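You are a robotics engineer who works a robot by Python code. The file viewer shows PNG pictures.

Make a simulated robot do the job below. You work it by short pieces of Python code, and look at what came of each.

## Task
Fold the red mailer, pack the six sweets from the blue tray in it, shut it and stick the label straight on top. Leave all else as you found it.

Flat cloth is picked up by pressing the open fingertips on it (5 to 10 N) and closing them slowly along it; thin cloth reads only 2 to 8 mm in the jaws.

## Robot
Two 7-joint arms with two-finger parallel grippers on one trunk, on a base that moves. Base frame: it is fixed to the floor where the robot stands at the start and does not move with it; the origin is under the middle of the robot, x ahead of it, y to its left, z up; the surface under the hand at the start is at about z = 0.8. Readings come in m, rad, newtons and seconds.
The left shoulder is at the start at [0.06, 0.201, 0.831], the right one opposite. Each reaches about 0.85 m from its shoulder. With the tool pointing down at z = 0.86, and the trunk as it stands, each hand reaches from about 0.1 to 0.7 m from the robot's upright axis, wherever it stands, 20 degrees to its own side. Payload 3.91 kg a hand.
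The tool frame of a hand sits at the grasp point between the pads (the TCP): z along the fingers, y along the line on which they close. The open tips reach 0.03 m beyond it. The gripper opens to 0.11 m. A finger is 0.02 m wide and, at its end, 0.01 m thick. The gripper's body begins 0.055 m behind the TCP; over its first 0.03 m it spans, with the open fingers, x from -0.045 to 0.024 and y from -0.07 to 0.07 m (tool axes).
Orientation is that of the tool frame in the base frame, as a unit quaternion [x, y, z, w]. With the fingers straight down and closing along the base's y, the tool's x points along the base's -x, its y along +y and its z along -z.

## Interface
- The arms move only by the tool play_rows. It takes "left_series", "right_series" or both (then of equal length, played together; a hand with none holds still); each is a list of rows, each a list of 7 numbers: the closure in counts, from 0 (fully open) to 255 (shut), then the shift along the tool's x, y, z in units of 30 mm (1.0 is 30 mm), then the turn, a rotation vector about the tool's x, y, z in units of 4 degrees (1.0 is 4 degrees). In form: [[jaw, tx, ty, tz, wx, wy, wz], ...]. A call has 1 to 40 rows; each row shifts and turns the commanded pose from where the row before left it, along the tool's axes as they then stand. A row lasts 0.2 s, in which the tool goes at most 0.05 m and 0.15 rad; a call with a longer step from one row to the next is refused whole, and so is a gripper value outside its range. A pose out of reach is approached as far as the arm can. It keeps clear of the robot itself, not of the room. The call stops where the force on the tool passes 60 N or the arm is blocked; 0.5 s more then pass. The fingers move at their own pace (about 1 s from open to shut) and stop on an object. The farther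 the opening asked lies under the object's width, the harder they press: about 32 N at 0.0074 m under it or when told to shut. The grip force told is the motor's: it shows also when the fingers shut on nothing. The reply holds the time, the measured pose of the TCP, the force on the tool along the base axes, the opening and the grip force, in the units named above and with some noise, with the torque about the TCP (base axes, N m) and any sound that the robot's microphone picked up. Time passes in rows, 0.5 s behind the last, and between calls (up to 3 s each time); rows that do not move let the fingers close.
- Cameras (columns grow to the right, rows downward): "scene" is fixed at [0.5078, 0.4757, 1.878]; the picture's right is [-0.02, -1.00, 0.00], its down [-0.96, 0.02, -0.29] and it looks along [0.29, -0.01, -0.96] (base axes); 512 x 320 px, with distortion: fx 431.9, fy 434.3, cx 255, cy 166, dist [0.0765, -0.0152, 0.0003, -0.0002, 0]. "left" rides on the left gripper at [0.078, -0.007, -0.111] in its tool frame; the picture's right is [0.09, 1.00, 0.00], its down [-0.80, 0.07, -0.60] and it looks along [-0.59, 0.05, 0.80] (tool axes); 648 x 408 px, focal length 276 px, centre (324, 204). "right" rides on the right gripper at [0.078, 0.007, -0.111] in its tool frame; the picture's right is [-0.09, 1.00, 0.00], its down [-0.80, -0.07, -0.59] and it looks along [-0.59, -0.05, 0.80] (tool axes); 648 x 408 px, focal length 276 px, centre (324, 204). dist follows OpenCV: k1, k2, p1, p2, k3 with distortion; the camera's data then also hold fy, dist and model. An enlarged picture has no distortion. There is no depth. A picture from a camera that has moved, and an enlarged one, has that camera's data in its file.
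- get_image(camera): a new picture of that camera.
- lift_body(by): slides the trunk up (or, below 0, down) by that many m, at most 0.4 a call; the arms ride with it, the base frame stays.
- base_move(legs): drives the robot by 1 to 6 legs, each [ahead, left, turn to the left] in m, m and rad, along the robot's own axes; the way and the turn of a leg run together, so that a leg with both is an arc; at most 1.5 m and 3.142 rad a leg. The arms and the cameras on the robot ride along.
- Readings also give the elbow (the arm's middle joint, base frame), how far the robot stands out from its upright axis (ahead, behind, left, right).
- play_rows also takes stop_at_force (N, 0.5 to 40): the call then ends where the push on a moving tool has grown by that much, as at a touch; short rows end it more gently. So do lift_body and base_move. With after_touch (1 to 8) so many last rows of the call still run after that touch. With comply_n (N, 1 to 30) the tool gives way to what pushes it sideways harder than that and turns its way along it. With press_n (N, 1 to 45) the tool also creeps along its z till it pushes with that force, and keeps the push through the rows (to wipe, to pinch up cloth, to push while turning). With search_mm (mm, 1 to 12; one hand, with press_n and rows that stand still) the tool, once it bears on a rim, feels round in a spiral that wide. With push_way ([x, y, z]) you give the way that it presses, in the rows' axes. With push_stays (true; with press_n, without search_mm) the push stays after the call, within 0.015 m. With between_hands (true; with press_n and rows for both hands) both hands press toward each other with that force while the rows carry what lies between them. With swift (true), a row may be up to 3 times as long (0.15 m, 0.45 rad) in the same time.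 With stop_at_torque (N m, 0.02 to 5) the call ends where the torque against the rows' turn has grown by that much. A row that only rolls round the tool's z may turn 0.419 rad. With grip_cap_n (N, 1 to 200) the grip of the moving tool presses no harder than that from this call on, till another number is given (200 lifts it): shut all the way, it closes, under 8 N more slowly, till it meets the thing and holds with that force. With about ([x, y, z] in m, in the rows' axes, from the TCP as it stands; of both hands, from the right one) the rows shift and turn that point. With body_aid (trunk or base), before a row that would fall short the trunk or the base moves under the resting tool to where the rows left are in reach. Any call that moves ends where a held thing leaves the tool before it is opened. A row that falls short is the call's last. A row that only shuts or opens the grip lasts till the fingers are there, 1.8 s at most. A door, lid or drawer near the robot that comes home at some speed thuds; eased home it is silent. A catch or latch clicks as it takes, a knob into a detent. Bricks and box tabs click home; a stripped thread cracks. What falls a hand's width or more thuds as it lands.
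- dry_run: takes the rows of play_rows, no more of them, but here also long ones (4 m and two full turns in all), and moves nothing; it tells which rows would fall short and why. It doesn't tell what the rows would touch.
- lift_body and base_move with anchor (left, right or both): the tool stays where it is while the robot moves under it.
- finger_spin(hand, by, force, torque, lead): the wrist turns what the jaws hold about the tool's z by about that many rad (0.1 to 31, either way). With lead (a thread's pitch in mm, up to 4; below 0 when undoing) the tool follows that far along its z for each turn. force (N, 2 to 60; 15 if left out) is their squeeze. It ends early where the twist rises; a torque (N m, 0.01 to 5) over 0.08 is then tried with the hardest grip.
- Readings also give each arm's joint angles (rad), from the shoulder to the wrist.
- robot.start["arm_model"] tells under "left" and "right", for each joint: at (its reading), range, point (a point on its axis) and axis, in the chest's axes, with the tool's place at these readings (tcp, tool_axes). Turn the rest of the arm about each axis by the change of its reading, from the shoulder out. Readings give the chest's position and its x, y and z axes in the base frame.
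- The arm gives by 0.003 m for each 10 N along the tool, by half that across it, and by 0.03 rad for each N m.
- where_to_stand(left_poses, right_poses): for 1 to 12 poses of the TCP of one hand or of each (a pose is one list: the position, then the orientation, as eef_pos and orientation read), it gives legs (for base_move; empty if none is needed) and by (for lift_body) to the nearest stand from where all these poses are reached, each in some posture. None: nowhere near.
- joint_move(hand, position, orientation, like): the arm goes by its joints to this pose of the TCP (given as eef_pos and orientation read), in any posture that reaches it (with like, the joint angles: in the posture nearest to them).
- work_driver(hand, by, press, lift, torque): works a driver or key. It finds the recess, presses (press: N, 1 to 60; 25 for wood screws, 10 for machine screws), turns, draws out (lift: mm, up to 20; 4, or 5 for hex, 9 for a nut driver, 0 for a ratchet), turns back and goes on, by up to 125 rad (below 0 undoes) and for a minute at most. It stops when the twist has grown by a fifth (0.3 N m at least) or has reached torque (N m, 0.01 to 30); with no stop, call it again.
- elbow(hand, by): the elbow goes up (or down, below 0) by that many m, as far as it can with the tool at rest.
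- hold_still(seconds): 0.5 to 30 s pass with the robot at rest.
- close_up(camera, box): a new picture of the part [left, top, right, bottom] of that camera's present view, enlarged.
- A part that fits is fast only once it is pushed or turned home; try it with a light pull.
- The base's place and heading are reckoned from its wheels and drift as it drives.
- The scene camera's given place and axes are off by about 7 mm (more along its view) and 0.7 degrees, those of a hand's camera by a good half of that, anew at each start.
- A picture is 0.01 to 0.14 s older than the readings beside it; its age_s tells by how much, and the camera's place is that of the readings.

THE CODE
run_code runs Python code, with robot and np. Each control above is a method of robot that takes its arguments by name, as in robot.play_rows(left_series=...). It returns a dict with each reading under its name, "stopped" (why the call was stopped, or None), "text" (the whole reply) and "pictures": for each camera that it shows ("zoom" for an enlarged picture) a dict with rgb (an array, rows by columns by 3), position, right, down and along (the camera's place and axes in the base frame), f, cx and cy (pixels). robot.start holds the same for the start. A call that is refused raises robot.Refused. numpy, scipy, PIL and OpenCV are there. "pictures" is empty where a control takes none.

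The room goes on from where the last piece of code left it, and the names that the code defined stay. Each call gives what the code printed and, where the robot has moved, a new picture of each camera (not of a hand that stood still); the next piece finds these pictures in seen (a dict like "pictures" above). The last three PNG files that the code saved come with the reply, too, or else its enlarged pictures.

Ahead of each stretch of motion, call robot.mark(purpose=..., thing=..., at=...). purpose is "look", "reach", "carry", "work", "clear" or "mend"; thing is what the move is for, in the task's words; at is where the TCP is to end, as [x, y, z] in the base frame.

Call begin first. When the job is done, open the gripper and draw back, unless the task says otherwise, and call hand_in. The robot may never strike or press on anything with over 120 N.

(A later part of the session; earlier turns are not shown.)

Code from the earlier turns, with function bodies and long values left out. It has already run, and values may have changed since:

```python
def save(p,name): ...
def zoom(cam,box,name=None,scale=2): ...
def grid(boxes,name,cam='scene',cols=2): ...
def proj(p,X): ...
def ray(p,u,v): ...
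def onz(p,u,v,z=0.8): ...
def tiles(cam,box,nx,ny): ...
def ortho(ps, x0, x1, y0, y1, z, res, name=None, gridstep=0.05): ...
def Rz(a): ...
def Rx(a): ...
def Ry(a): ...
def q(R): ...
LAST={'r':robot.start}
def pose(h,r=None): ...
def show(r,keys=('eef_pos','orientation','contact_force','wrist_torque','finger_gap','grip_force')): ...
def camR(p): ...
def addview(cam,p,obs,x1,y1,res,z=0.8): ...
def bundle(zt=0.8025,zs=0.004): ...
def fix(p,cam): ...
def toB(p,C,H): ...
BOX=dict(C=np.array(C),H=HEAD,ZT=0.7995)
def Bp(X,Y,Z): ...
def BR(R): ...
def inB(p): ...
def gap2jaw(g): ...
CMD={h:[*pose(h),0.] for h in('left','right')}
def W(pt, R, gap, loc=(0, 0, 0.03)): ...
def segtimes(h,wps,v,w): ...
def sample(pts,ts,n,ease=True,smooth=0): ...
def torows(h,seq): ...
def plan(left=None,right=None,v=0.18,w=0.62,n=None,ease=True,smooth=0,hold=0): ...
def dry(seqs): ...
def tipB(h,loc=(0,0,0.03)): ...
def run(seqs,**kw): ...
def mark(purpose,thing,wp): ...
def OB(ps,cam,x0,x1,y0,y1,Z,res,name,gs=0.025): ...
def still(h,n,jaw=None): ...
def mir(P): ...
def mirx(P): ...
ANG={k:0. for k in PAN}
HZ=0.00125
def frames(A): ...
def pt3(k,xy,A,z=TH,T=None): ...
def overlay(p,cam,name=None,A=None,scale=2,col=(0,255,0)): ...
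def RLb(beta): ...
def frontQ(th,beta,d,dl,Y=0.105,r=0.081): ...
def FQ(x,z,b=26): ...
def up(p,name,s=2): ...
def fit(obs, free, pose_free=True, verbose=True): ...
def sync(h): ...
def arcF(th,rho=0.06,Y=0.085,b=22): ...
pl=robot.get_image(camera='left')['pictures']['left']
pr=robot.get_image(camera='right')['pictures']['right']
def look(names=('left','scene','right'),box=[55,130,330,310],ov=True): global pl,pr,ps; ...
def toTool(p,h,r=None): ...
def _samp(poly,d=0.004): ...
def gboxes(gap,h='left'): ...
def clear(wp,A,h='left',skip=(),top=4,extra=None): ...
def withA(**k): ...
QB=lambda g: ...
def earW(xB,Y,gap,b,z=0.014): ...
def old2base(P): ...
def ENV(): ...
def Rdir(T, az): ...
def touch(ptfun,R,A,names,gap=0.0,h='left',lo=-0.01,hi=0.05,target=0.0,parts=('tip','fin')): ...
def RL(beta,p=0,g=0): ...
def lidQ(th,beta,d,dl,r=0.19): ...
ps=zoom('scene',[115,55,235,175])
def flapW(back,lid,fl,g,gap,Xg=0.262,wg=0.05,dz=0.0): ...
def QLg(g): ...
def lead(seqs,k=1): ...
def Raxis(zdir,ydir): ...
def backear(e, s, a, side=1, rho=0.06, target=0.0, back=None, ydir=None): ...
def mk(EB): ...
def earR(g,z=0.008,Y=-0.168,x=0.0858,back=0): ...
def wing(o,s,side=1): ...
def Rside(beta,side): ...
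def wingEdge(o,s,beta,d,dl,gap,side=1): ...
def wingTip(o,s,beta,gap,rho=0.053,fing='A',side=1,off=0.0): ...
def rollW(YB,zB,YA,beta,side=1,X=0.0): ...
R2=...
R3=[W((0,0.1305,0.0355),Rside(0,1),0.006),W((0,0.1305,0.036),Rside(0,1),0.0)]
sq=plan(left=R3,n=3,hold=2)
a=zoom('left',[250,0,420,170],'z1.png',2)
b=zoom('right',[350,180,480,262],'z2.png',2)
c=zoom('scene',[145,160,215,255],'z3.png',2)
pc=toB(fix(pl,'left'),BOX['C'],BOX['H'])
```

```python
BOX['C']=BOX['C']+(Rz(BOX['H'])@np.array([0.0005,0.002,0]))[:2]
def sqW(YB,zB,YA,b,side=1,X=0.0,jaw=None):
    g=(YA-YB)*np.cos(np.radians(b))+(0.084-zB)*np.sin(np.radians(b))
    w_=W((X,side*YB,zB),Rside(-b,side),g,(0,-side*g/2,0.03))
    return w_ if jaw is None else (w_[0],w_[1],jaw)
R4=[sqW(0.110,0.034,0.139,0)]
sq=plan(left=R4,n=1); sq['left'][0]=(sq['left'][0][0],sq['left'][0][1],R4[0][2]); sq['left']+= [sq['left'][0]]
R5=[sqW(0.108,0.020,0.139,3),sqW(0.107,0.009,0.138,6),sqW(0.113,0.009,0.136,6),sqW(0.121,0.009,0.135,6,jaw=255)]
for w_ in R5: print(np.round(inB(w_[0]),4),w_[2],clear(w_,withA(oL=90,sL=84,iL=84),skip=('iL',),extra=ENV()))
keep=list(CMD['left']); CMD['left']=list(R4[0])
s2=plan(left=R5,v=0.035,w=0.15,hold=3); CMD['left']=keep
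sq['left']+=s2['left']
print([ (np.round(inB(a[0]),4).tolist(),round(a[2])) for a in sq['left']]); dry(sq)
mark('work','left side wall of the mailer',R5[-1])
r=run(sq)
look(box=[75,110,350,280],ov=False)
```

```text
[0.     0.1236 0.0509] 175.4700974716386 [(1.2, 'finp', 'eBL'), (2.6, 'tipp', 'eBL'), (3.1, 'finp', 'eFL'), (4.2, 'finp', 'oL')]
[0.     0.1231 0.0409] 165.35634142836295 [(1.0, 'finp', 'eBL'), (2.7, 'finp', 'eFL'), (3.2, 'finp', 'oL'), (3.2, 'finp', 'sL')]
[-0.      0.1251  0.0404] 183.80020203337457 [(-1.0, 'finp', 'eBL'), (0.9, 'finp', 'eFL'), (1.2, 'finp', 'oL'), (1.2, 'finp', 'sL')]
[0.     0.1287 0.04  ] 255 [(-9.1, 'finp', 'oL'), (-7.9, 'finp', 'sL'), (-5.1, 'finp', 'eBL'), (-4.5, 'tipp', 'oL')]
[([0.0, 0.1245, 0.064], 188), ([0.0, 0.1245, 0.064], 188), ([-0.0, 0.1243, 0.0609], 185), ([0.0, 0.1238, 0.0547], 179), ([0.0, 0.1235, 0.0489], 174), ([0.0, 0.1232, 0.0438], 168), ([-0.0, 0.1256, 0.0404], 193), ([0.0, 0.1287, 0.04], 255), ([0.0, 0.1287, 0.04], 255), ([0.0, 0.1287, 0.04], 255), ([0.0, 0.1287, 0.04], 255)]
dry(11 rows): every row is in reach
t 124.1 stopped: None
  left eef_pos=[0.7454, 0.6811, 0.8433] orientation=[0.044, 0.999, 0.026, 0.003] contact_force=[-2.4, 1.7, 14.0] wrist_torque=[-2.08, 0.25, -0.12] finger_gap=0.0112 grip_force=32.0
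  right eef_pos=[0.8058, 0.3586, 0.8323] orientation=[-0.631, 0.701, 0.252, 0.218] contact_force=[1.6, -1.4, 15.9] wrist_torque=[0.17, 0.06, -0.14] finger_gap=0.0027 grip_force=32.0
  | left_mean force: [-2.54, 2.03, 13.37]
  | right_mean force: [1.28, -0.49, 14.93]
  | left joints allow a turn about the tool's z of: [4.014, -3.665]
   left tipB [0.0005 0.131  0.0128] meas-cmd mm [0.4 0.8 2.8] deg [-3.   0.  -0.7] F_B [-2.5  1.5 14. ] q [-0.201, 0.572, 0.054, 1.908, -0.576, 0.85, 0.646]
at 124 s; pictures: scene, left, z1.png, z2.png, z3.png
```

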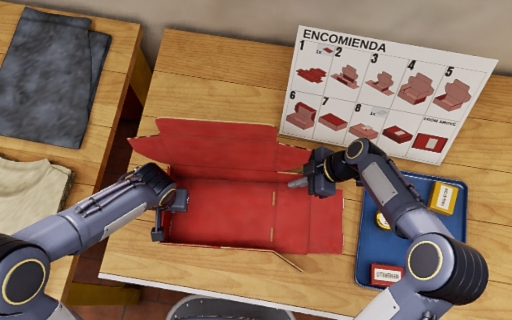

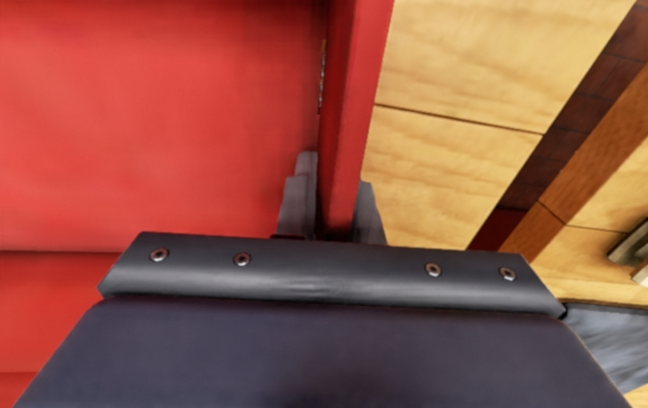

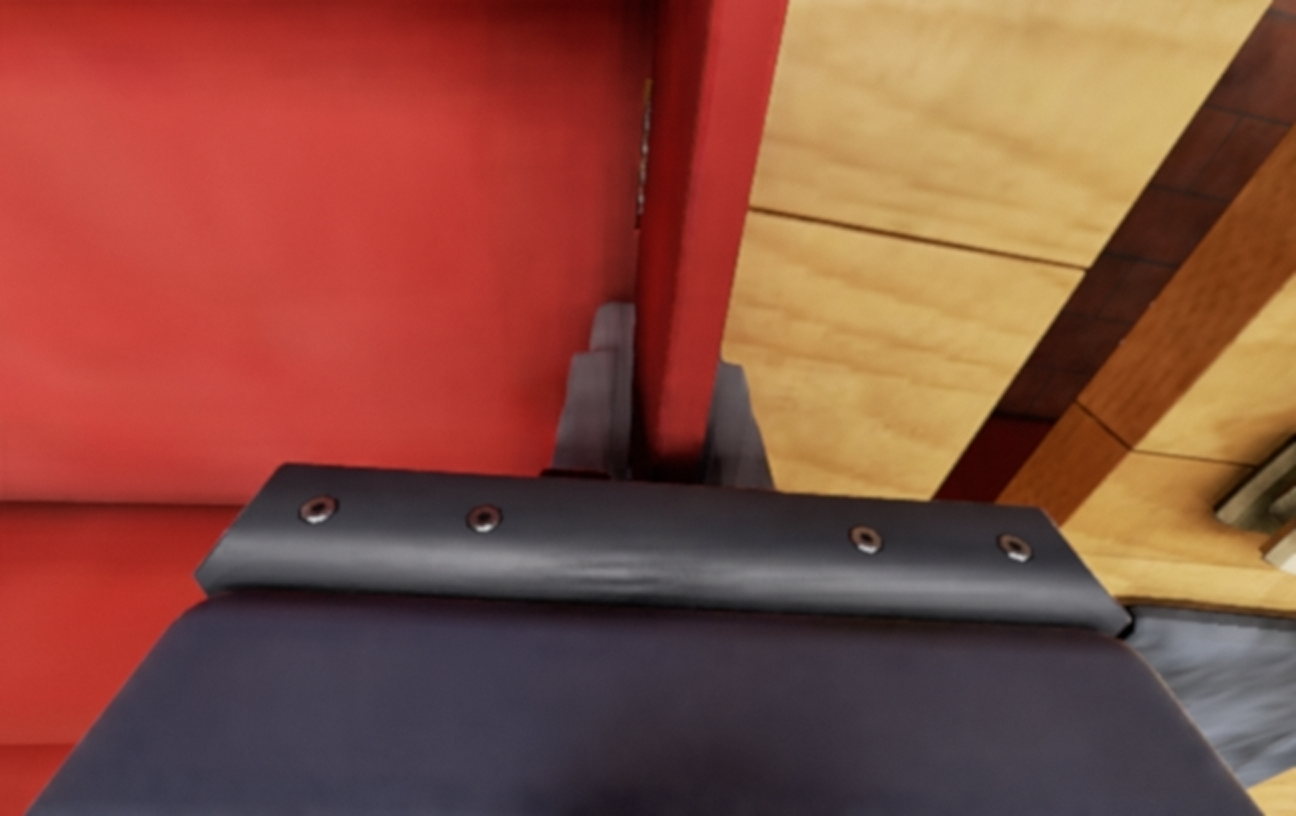

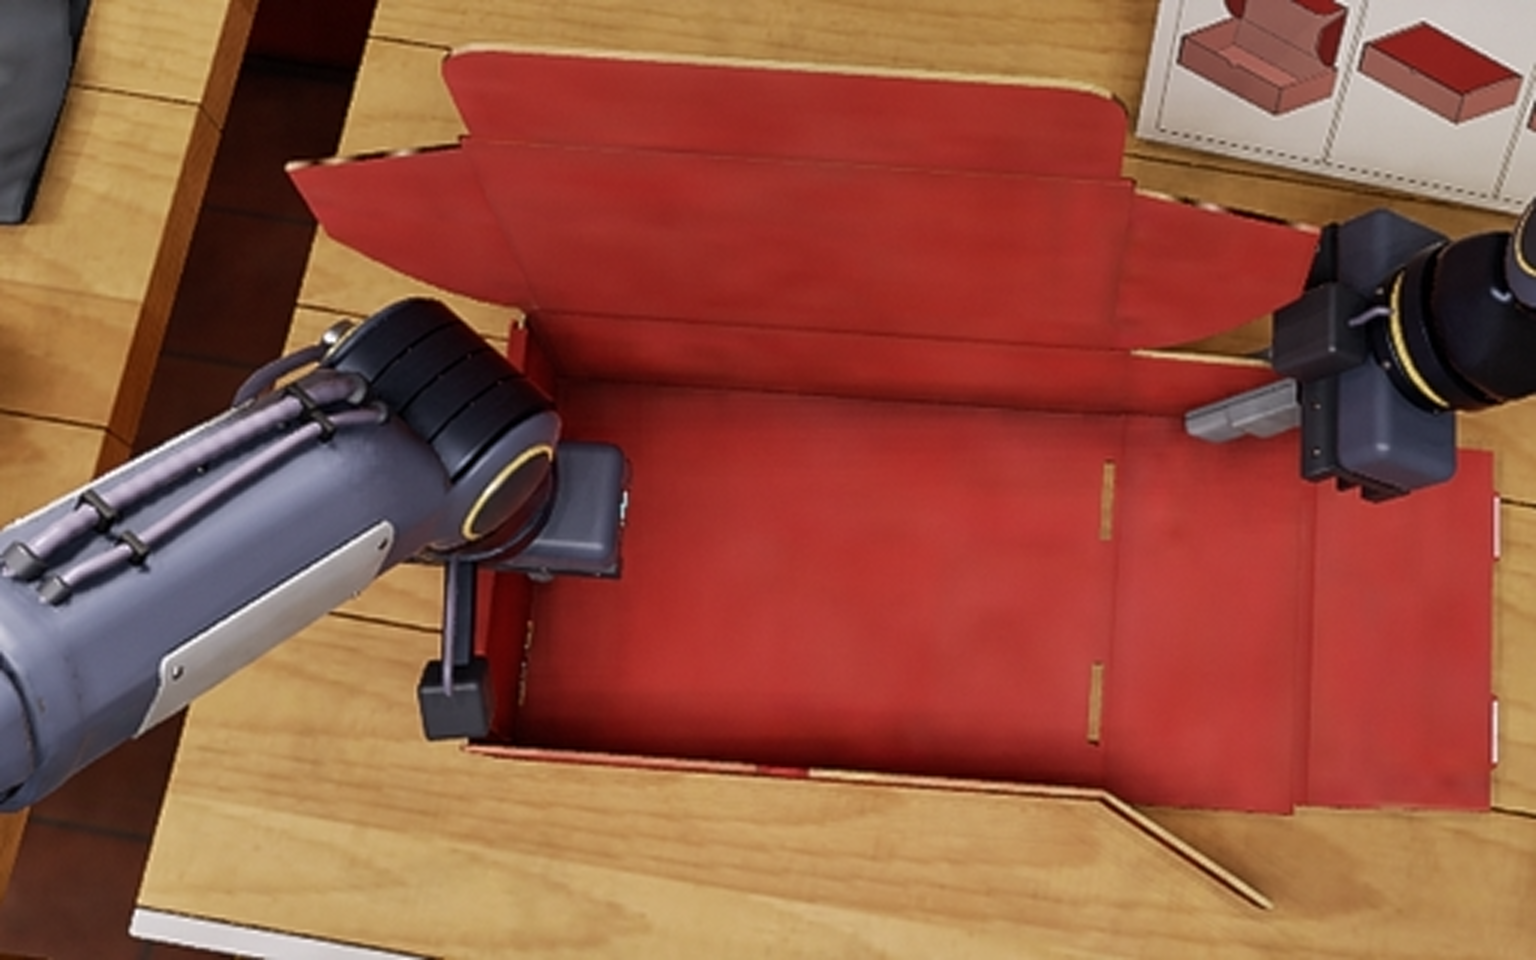

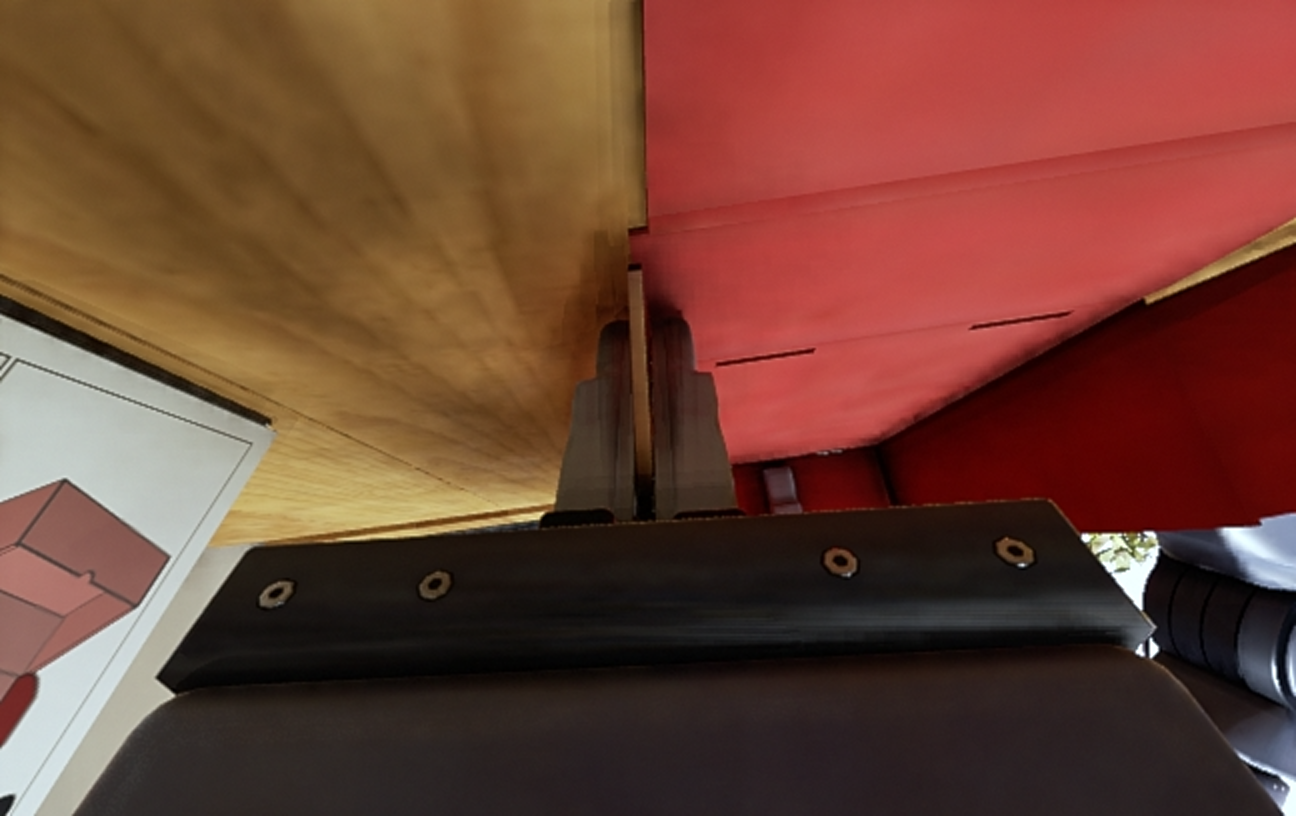

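```python
print(LAST['r']['text'])
print([k for k in LAST['r'].keys()])
a=zoom('left',[270,10,400,130],'z1.png',2)
b=zoom('right',[350,180,480,262],'z2.png',2)
```

```text
t: 124.1
left_eef_pos: [0.7454, 0.6811, 0.8433]
left_orientation: [0.044, 0.999, 0.026, 0.003]
left_contact_force: [-2.4, 1.7, 14.0]
left_mean force: [-2.54, 2.03, 13.37]
left_wrist_torque: [-2.08, 0.25, -0.12]
left_finger_gap: 0.0112
left_grip_force: 32.0
left_joint angles: [-0.201, 0.572, 0.054, 1.908, -0.576, 0.85, 0.646]
left_elbow: [0.5667, 0.8177, 1.2592]
right_eef_pos: [0.8058, 0.3586, 0.8323]
right_orientation: [-0.631, 0.701, 0.252, 0.218]
right_contact_force: [1.6, -1.4, 15.9]
right_mean force: [1.28, -0.49, 14.93]
right_wrist_torque: [0.17, 0.06, -0.14]
right_finger_gap: 0.0027
right_grip_force: 32.0
right_joint angles: [0.4, 0.757, 0.291, 1.543, 0.136, 0.977, -1.772]
right_elbow: [0.5636, 0.1782, 1.1805]
left joints allow a turn about the tool's z of: [4.014, -3.665]
trunk travel left (down, up): [-0.425, 0.165]
robot x, y, heading: [0.3118, 0.5621, -0.064]
stands out: [0.567, 0.287, 0.332, 0.443]
chest position: [0.3138, 0.5649, 0.9798]
chest axes: [[0.9983, -0.0586, -0.0005], [0.0586, 0.9983, -0.0001], [0.0005, 0.0, 1.0]]
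['stopped', 'text', 't', 'left_eef_pos', 'left_orientation', 'left_contact_force', 'left_mean force', 'left_wrist_torque', 'left_finger_gap', 'left_grip_force', 'left_joint angles', 'left_elbow', 'right_eef_pos', 'right_orientation', 'right_contact_force', 'right_mean force', 'right_wrist_torque', 'right_finger_gap', 'right_grip_force', 'right_joint angles', 'right_elbow', "left joints allow a turn about the tool's z of", 'trunk travel left (down, up)', 'robot x, y, heading', 'stands out', 'chest position', 'chest axes', 'pictures']
at 124 s; pictures: z1.png, z2.png
```

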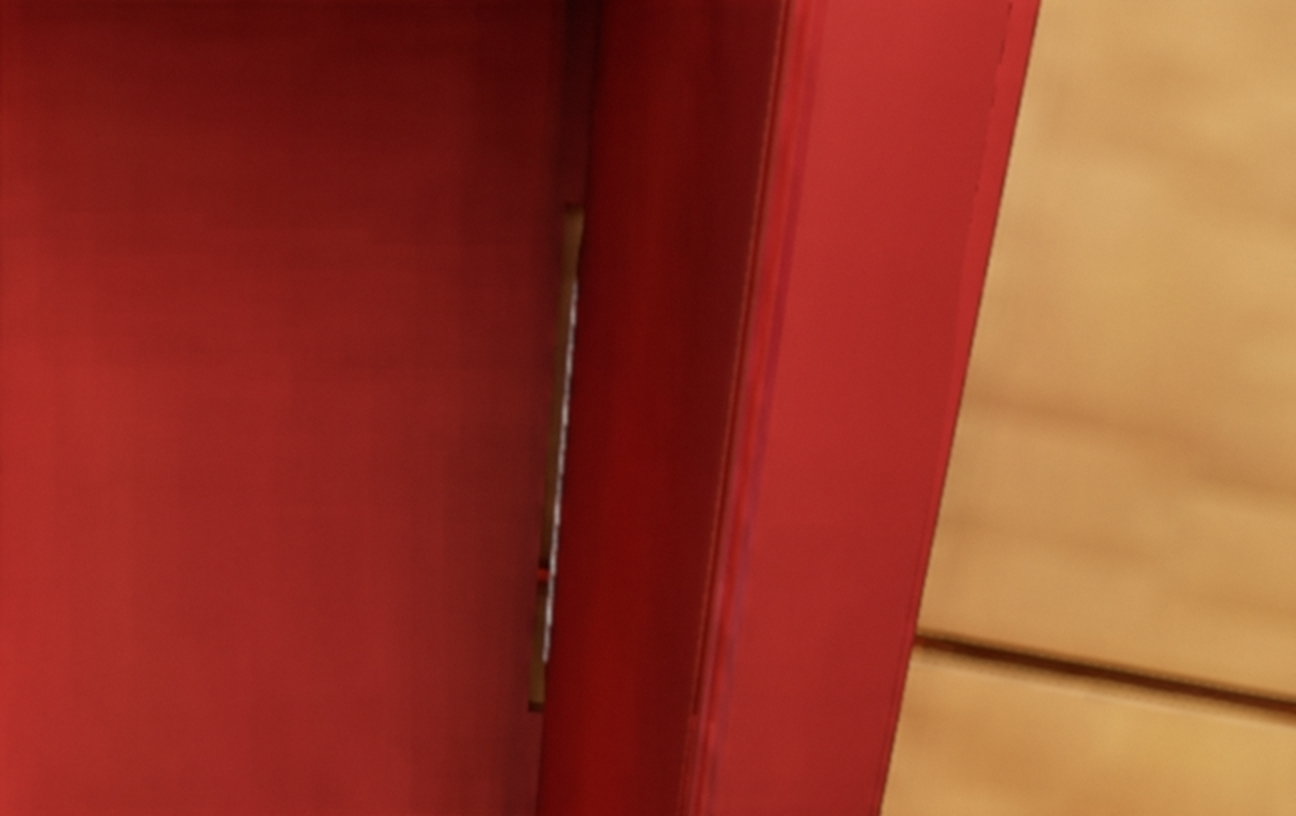

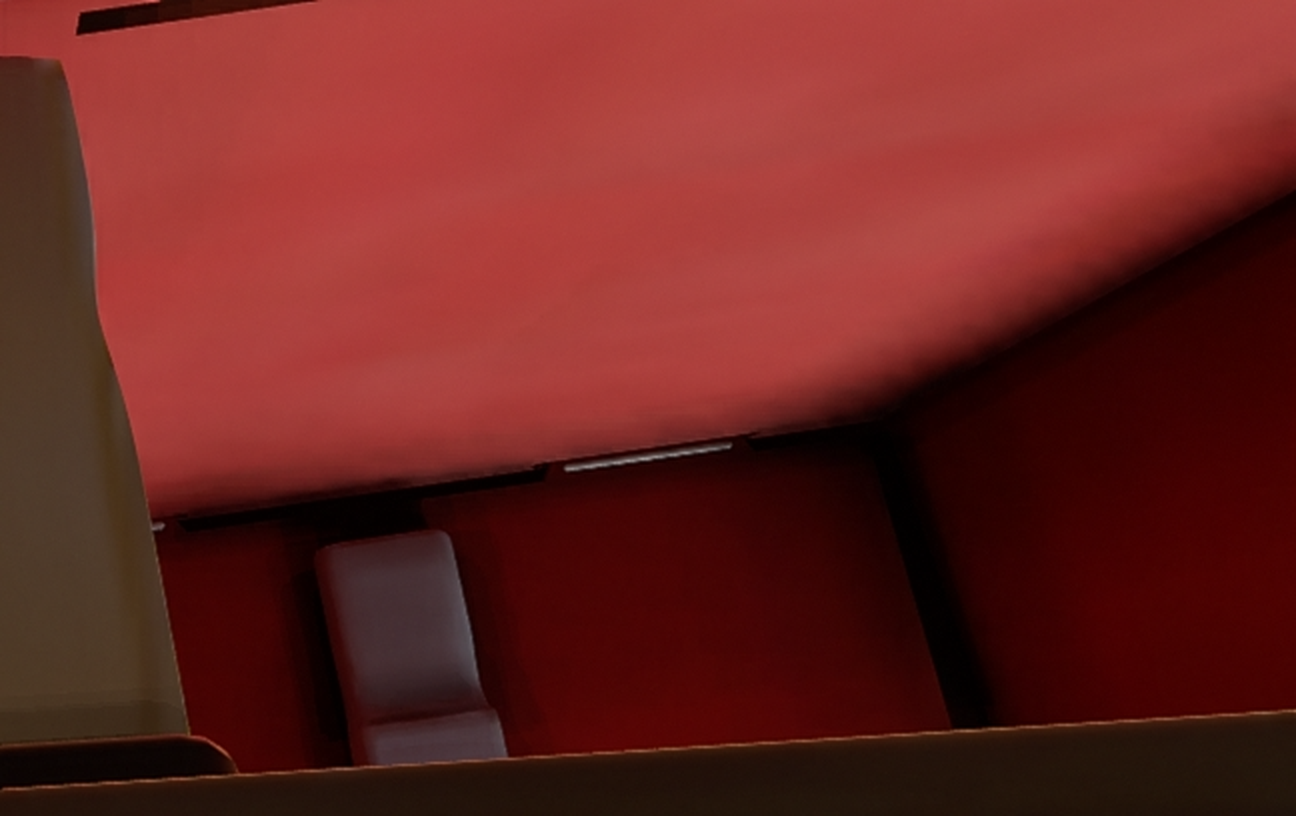

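```python
R6=[W((0,0.1308,0.010),Rside(-1.5,1),0.004),W((0,0.1308,0.002),Rside(-1.5,1),0.004)]
sq=lead(plan(left=R6,n=5,ease=False,hold=2),1)
mark('work','left side wall of the mailer',R6[-1])
r=run(sq)
a=zoom('left',[270,10,400,130],'z1.png',2)
b=zoom('right',[350,180,480,262],'z2.png',2)
```

```text
t 125.6 stopped: None
  left eef_pos=[0.7451, 0.6806, 0.8405] orientation=[0.044, 0.999, 0.005, 0.003] contact_force=[-2.0, -1.2, 27.6] wrist_torque=[-0.55, 0.18, -0.1] finger_gap=0.0092 grip_force=20.4
  right eef_pos=[0.8058, 0.3586, 0.8323] orientation=[-0.631, 0.701, 0.252, 0.218] contact_force=[2.2, 0.0, 15.2] wrist_torque=[0.05, 0.09, -0.15] finger_gap=0.0027 grip_force=31.6
  | left_mean force: [-2.39, -1.45, 27.44]
  | right_mean force: [1.97, 0.63, 15.08]
  | left joints allow a turn about the tool's z of: [4.014, -3.84]
  | heard: click, click
   left tipB [0.0003 0.1293 0.01  ] meas-cmd mm [ 0.  -1.1  8. ] deg [-0.9 -0.2 -0.7] F_B [-1.9 -1.3 27.6] q [-0.164, 0.565, 0.072, 1.915, -0.548, 0.822, 0.606]
at 126 s; pictures: scene, z1.png, z2.png
```

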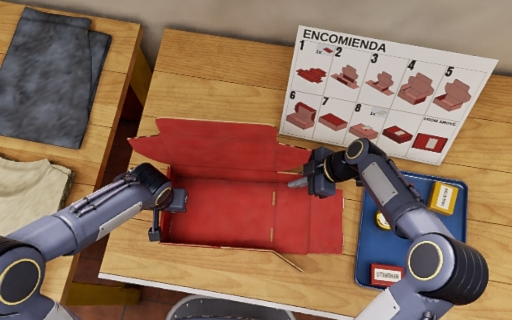

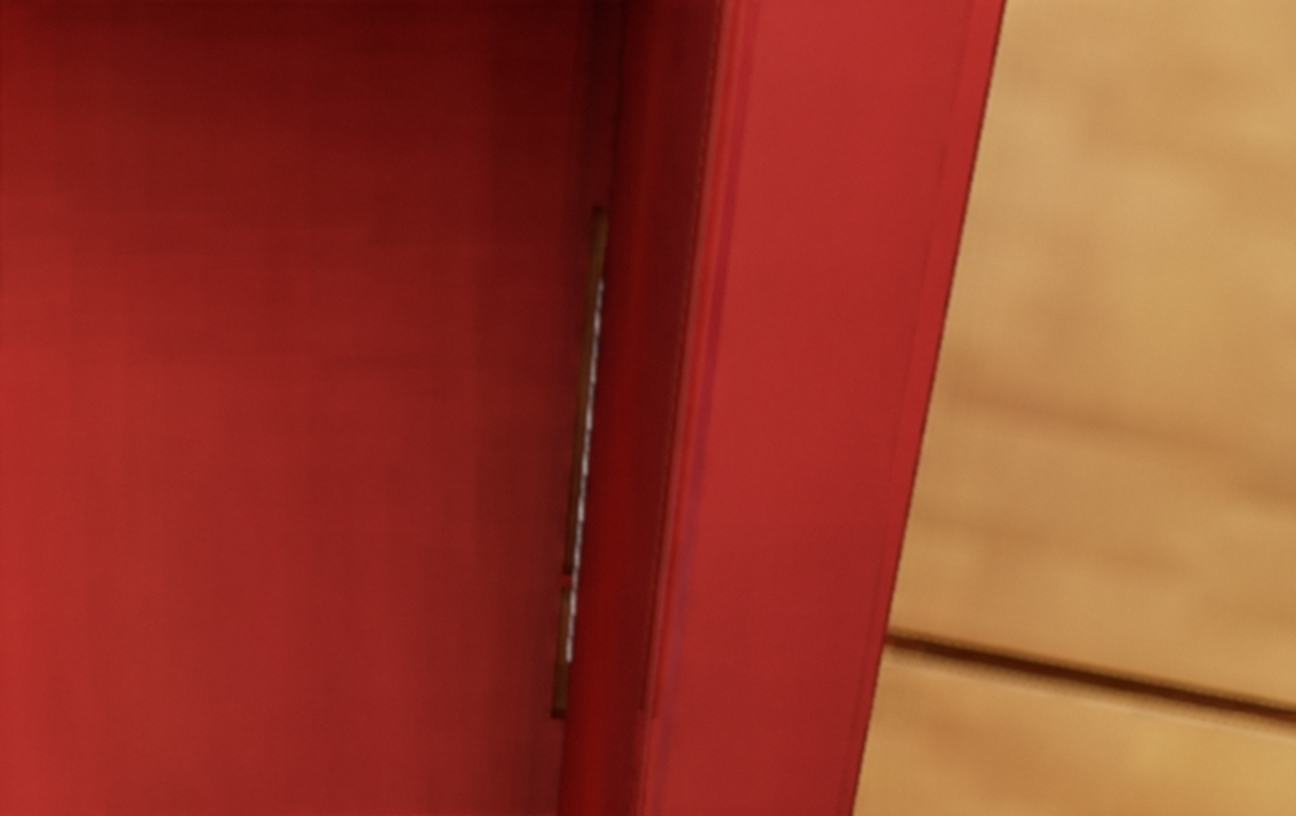

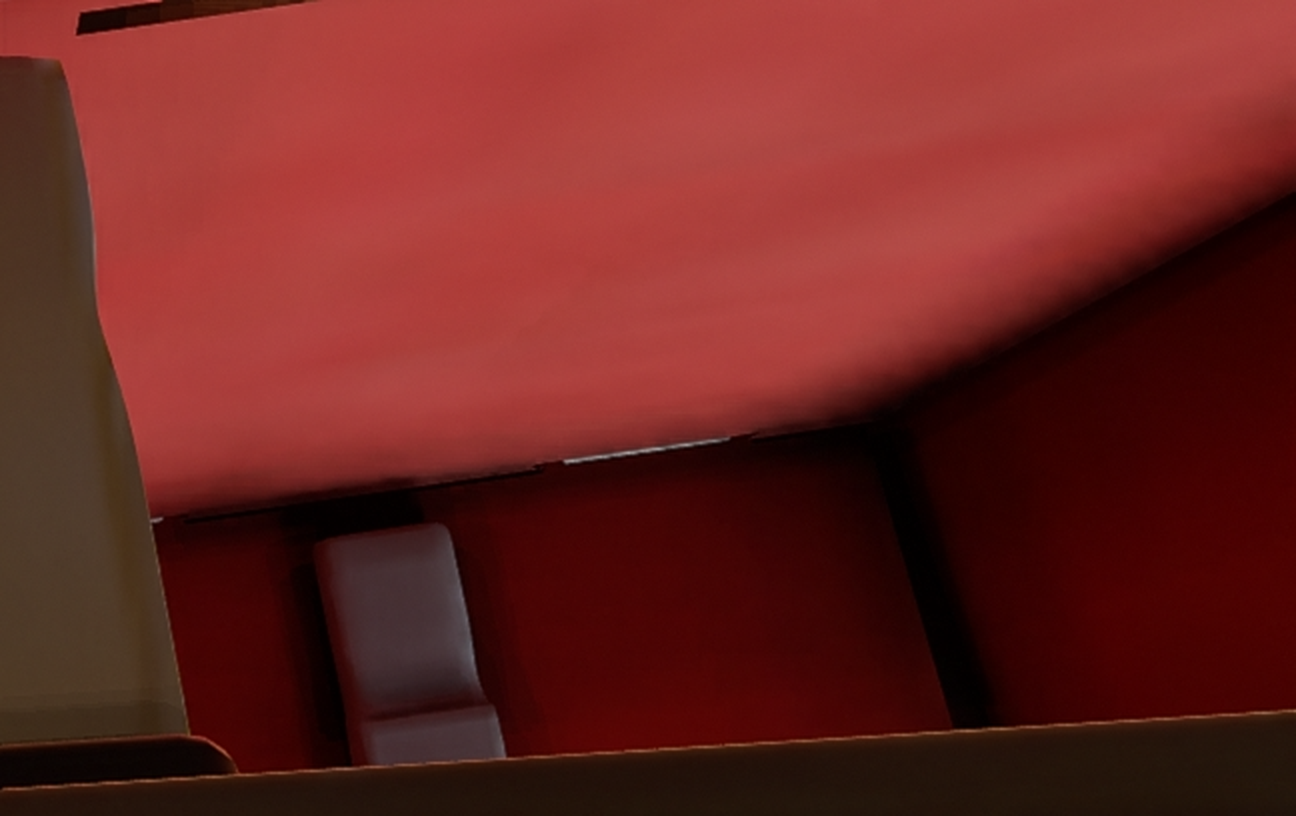

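```python
ANG.update(oL=90,sL=90,iL=90,eFL=90,eBL=90,back=86,front=86)
D0=np.array([[0,-1,0],[-1,0,0],[0,0,-1.]])
def Rpt(psi,T): return Rz(-psi)@Rx(T)@D0
def beW(e,psi,T,gap,rho,z,back=85,target=0.0):
    A=withA(eBR=e,back=back); Rw,tw=frames(A)['back']; t=np.radians(e)
    dirv=np.array([0,-np.cos(t),np.sin(t)]); nout=np.array([0,-np.sin(t),-np.cos(t)])
    base=np.array([0.0875+z,-0.131,HZ])+rho*dirv; R=Rpt(psi,T)
    off=R@np.array([0,gap/2,0])
    P=touch(lambda q_:Rw@(base+q_*nout)+tw+off,R,A,['eBR'],gap=gap,h='right',hi=0.03,target=target,parts=('tipm','finm'))
    return W(P,R,gap),A
EV=ENV()
PE=[(0,0,38,0.008,0.040,0.016),(15,14,35,0.014,0.046,0.022),(40,38,30,0.025,0.052,0.028),(65,62,26,0.035,0.055,0.032),(90,84,24,0.045,0.055,0.034),(115,90,24,0.05,0.055,0.034),(140,90,25,0.05,0.055,0.032),(158,90,27,0.05,0.055,0.030),(173,90,29,0.05,0.055,0.030)]
BE=[]
for p_ in PE:
    w_,A=beW(*p_); BE.append(w_)
    print(p_[0],np.round(inB(w_[0]+w_[1][:,2]*0.03),4),clear(w_,A,'right',extra=EV,top=6))
sq=lead(plan(right=BE,v=0.09,w=0.6),1); dry(sq)
```

```text
0 [ 0.0908 -0.171   0.0167] [(0.0, 'finm', 'eBR'), (0.3, 'tipp', 'eBR'), (1.7, 'finp', 'eBR'), (2.7, 'tipm', 'eBR'), (8.8, 'tipp', 'oR'), (10.5, 'tipm', 'oR')]
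15 [ 0.0756 -0.175   0.0238] [(0.0, 'finm', 'eBR'), (2.0, 'tipm', 'eBR'), (7.2, 'tipp', 'eBR'), (8.5, 'finp', 'eBR'), (13.1, 'box', 'fR'), (16.1, 'tipm', 'oR')]
40 [ 0.0496 -0.1655  0.0318] [(0.0, 'finm', 'eBR'), (1.1, 'tipm', 'eBR'), (19.5, 'tipp', 'eBR'), (20.1, 'finp', 'eBR'), (24.8, 'tipm', 'oR'), (24.8, 'tipp', 'oR')]
65 [ 0.0334 -0.1409  0.0374] [(0.0, 'finm', 'eBR'), (0.4, 'tipm', 'eBR'), (30.8, 'finp', 'eBR'), (30.8, 'tipp', 'eBR'), (30.9, 'tipm', 'oR'), (30.9, 'tipp', 'floor')]
90 [ 0.0333 -0.1105  0.0399] [(0.1, 'tipm', 'eBR'), (0.7, 'finm', 'eBR'), (33.8, 'tipm', 'floor'), (33.8, 'tipm', 'oR'), (33.8, 'tipp', 'floor'), (36.3, 'tipm', 'table')]
115 [ 0.0393 -0.086   0.0396] [(0.0, 'tipm', 'eBR'), (2.9, 'finm', 'eBR'), (33.5, 'tipm', 'floor'), (33.5, 'tipp', 'floor'), (34.0, 'finp', 'eBR'), (34.3, 'tipp', 'eBR')]
140 [ 0.0501 -0.0681  0.0366] [(0.1, 'tipm', 'eBR'), (6.4, 'finm', 'eBR'), (23.7, 'finp', 'eBR'), (23.7, 'tipp', 'eBR'), (30.4, 'tipm', 'floor'), (30.4, 'tipp', 'floor')]
158 [ 0.0625 -0.0579  0.0336] [(0.1, 'tipm', 'eBR'), (8.3, 'finm', 'eBR'), (18.9, 'tipm', 'back'), (18.9, 'tipp', 'back'), (20.7, 'finp', 'eBR'), (20.7, 'tipp', 'eBR')]
173 [ 0.075  -0.0525  0.0325] [(0.0, 'tipm', 'eBR'), (6.6, 'tipm', 'back'), (6.6, 'tipp', 'back'), (10.1, 'finm', 'eBR'), (16.8, 'finm', 'back'), (16.8, 'finp', 'back')]
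dry(19 rows): every row is in reach
at 126 s; pictures: scene
```

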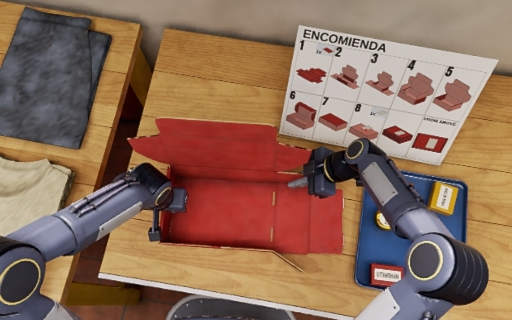

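```python
look(box=[75,110,350,280],ov=True)
pc=toB(fix(pr,'right'),BOX['C'],BOX['H'])
for uv in [(716,364),(815,350),(970,327),(1071,313),(628,230),(645,100)]:
    print(uv,np.round(onz(pc,(uv[0]+.5)/2-.5,(uv[1]+.5)/2-.5,BOX['ZT']+0.0025),4))
for p_ in PE:
    w_,A=beW(*p_)
    print(p_[0],[c for c in clear(w_,A,'right',extra=EV,top=200) if not c[1].startswith(('tip','fin'))][:4])
```

```text
(716, 364) [ 0.0611 -0.125   0.803 ]
(815, 350) [ 0.0245 -0.1241  0.803 ]
(970, 327) [-0.032  -0.1239  0.803 ]
(1071, 313) [-0.0692 -0.1227  0.803 ]
(628, 230) [ 0.0842 -0.2176  0.803 ]
(645, 100) [ 0.0783 -0.25    0.803 ]
0 [(12.3, 'box', 'fR'), (19.5, 'sldm', 'eBR'), (19.9, 'sldp', 'eBR'), (20.5, 'body', 'eBR')]
15 [(13.1, 'box', 'fR'), (28.1, 'sldm', 'eBR'), (29.1, 'body', 'eBR'), (29.7, 'sldp', 'eBR')]
40 [(35.2, 'box', 'fR'), (36.8, 'sldm', 'eBR'), (37.8, 'body', 'eBR'), (38.7, 'body', 'fR')]
65 [(40.3, 'cam', 'eFR'), (42.2, 'sldm', 'eBR'), (43.2, 'body', 'eBR'), (47.2, 'body', 'front')]
90 [(41.4, 'cam', 'front'), (42.8, 'cam', 'eFR'), (44.4, 'sldm', 'eBR'), (45.3, 'body', 'eBR')]
115 [(39.3, 'cam', 'front'), (46.8, 'sldm', 'eBR'), (47.2, 'body', 'eBR'), (51.0, 'box', 'eBR')]
140 [(30.9, 'cam', 'front'), (42.4, 'box', 'lid'), (47.7, 'sldm', 'eBR'), (48.4, 'body', 'eBR')]
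158 [(21.9, 'cam', 'front'), (33.2, 'box', 'lid'), (48.9, 'sldm', 'eBR'), (49.1, 'body', 'eBR')]
173 [(19.6, 'cam', 'front'), (24.2, 'box', 'lid'), (40.5, 'body', 'lid'), (41.4, 'body', 'fR')]
at 126 s; pictures: z1.png, z2.png, z3.png
```

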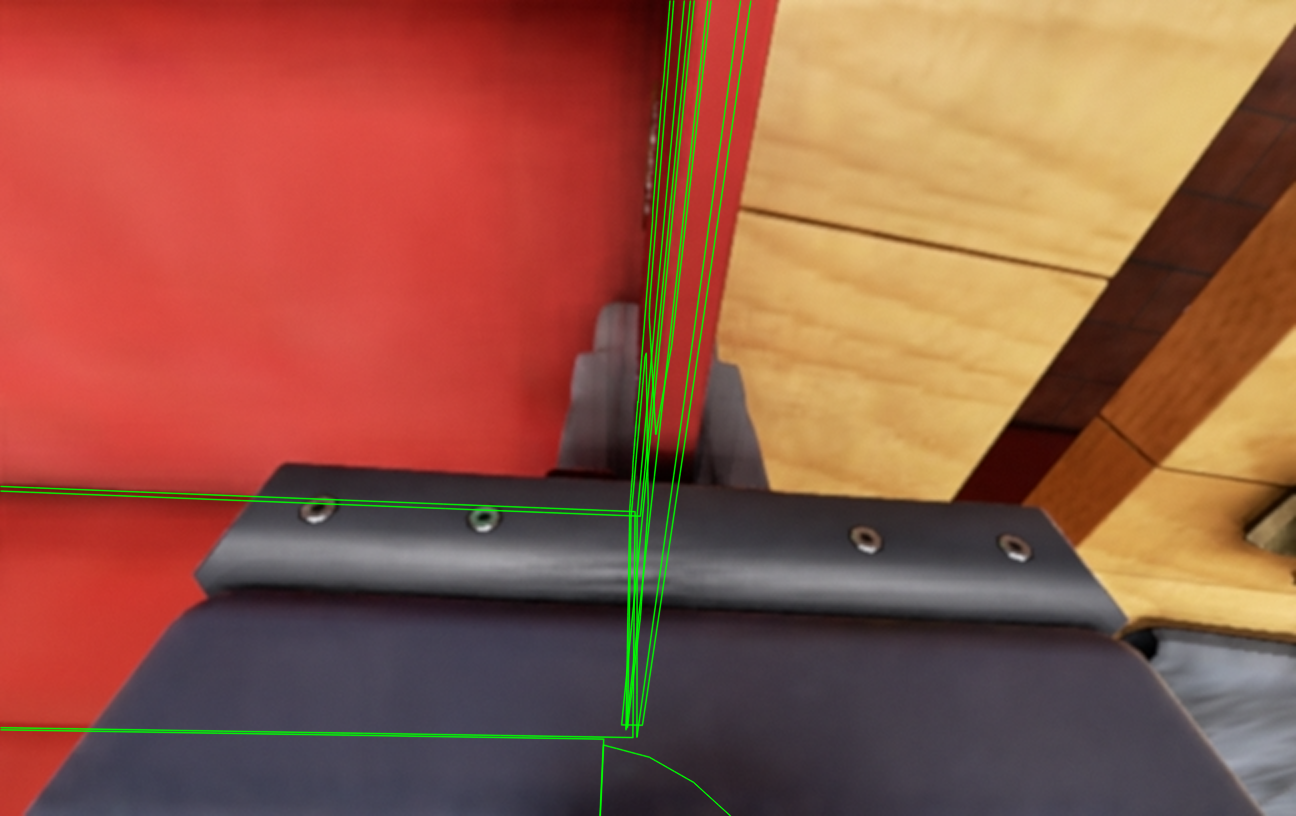

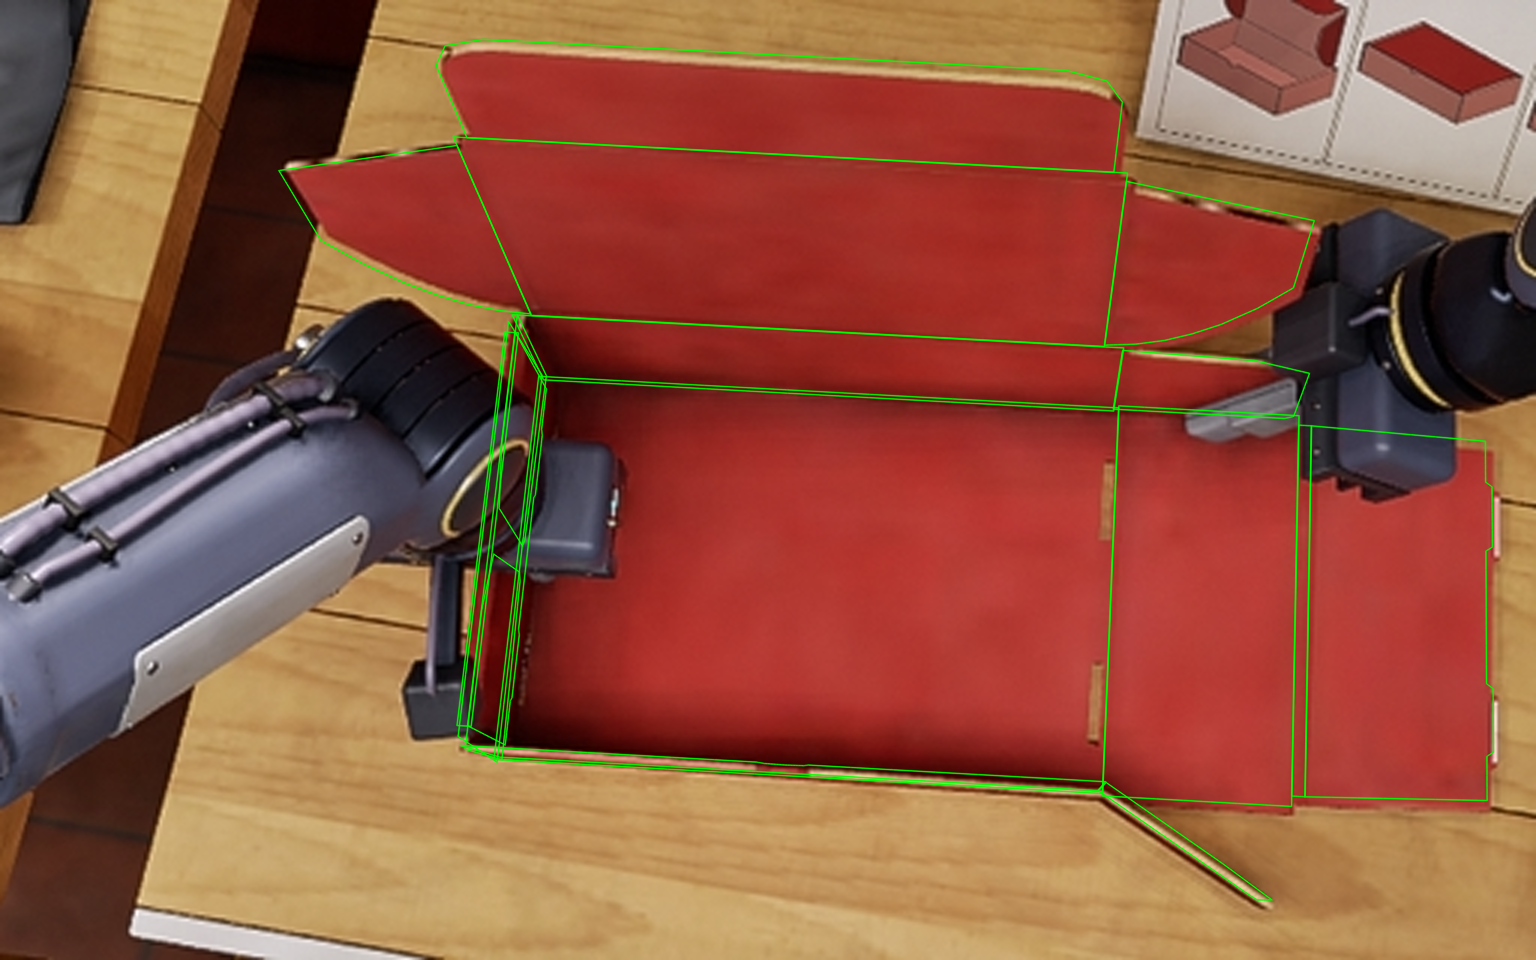

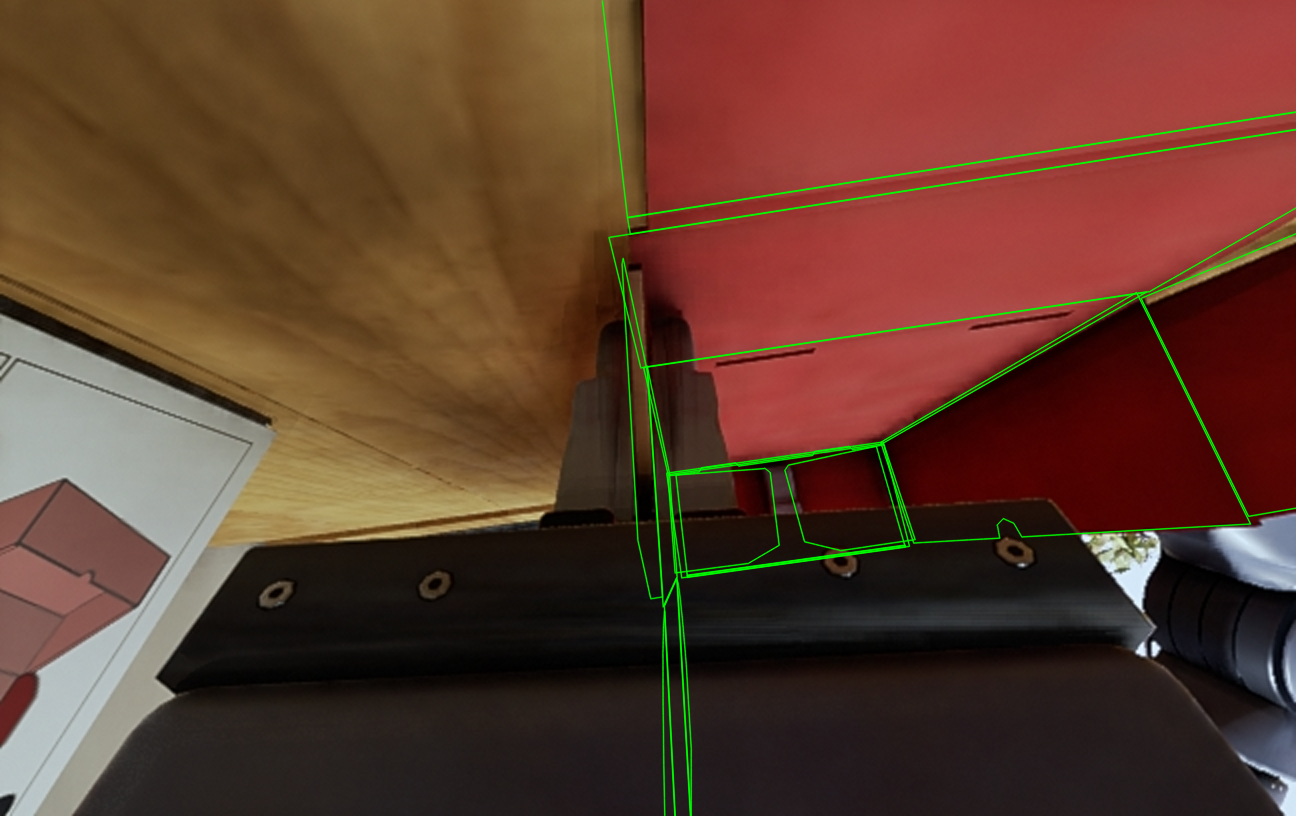

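```python
obs=[(pr,'right','floor',(0.065,-0.1275),(716,364),2),(pr,'right','floor',(0.028,-0.1275),(815,350),2),(pr,'right','floor',(-0.028,-0.1275),(970,327),2),(pr,'right','floor',(-0.065,-0.1275),(1071,313),2),(pr,'right','oR',(0.0885,-0.2162),(628,230),2),
(ps,'scene','floor',(0.065,-0.1275),(1109,463),3),(ps,'scene','floor',(0.028,-0.1275),(1105,539),3),(ps,'scene','floor',(-0.028,-0.1275),(1097,664),3),(ps,'scene','floor',(-0.065,-0.1275),(1092,743),3),
(ps,'scene','iR',(0.0812,-0.3016),(1492,451),3),(ps,'scene','iR',(-0.0812,-0.3016),(1487,808),3),(ps,'scene','oR',(-0.0885,-0.2162),(1293,814),3),
(ps,'scene','floor',(-0.028,0.1255),(529,622),3),(ps,'scene','floor',(-0.065,0.1255),(521,706),3),
(a,'left','floor',(-0.065,0.125),(596,207),2),(a,'left','floor',(-0.028,0.125),(553,717),2),
(ps,'scene','front',(-0.1683,-0.1313),(1104,794),3,HZ),(ps,'scene','front',(-0.1683,0.1313),(466,749),3,HZ),(ps,'scene','eFR',(-0.1505,-0.2132),(1271,906),3,HZ),
(ps,'scene','fL',(0.307,0.195),(287,167),3),(ps,'scene','fR',(0.307,-0.195),(1319,232),3),(ps,'scene','lid',(0.339,-0.123),(1133,181),3),(ps,'scene','lid',(0.339,0.123),(461,137),3),(ps,'scene','back',(0.169,-0.1313),(1131,352),3)]
fit(obs,['front','back','eFR','lid','fL','fR'])
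print(tipB('left'),tipB('right'))
```

```text
shift mm [-0.2 -1.2] dH -0.86 {'front': np.float64(84.8), 'back': np.float64(85.8), 'eFR': np.float64(-28.9), 'lid': np.float64(-0.2), 'fL': np.float64(2.0), 'fR': np.float64(0.4)} res mm [-1.5 -1.3 -0.3 -1.6  0.2 -1.5  1.3 -1.8 -1.  -0.5 -0.6 -1.8 -0.9 -0.3
 -0.5 -1.  -0.5  1.  -0.8 -0.  -0.2  1.2 -1.  -0.1  0.1 -0.1 -1.1 -0.6
 -2.3 -1.6 -2.4 -0.1 -0.   0.  -2.7 -0.4  0.2  0.1 -0.3 -0.   0.7  0.
  0.5  0.3 -0.2 -0.3 -0.8 -0.1]
{'C': array([0.73489761, 0.55083651]), 'H': np.float64(-5.235063605618285), 'ZT': 0.8005}
[-0.0015  0.1305  0.01  ] [ 0.0861 -0.1662  0.0085]
at 126 s; pictures: none, as the robot has not moved
```

```python
EV=ENV()
PE=[(0,0,38,0.008,0.040,0.014),(15,14,35,0.014,0.046,0.022),(40,38,30,0.025,0.052,0.028),(65,62,26,0.035,0.055,0.032),(90,84,24,0.045,0.055,0.034),(115,90,24,0.05,0.055,0.034),(140,90,25,0.05,0.055,0.032),(158,90,26,0.05,0.055,0.030),(174,90,27,0.05,0.055,0.030)]
BE=[beW(*p_,back=85.5 if i<2 else 84.5)[0] for i,p_ in enumerate(PE)]
BE[0]=BE[0]+(0.03,); BE[-1]=BE[-1]+(0.04,)
Lh=(CMD['left'][0]+[0,0,0.0045],CMD['left'][1],CMD['left'][2])
sq=lead(plan(right=BE,v=0.1,w=0.66),1); n=len(sq['right'])
sq['left']=plan(left=[Lh],n=2)['left']+[Lh]*(n-2)
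dry(sq)
mark('work','back right ear of the mailer',BE[-1])
r=run(sq)
ANG['eBR']=172
look(box=[75,110,350,280],ov=True)
```

```text
dry(20 rows): every row is in reach
t 130.1 stopped: None
  left eef_pos=[0.7461, 0.6829, 0.8404] orientation=[0.037, 0.999, 0.007, 0.003] contact_force=[-0.4, -0.8, 13.5] wrist_torque=[-0.57, -0.32, 0.21] finger_gap=0.0094 grip_force=19.7
  right eef_pos=[0.7927, 0.4937, 0.8578] orientation=[0.048, 0.971, -0.015, 0.236] contact_force=[-2.3, 0.0, 0.1] wrist_torque=[-0.03, 0.07, -0.07] finger_gap=0.0503 grip_force=0.5
  | left joints allow a turn about the tool's z of: [4.014, -3.142]
  | right joints allow a turn about the tool's z of: [3.491, -4.538]
   right tipB [ 0.0766 -0.0519  0.0307] meas-cmd mm [ 0.5  0.6 -1.9] deg [-0.4 -0.3 -0.5] F_B [-2.3 -0.2  0.1] q [-1.141, 0.888, -0.885, 1.929, 0.312, 0.307, 0.239]
   left tipB [-0.0007  0.133   0.0099] meas-cmd mm [1.  1.2 3.4] deg [-0.7 -0.3  0.1] F_B [-0.3 -0.8 13.5] q [-0.168, 0.564, 0.066, 1.915, -0.546, 0.82, 0.616]
at 130 s; pictures: scene, right, z1.png, z2.png, z3.png
```

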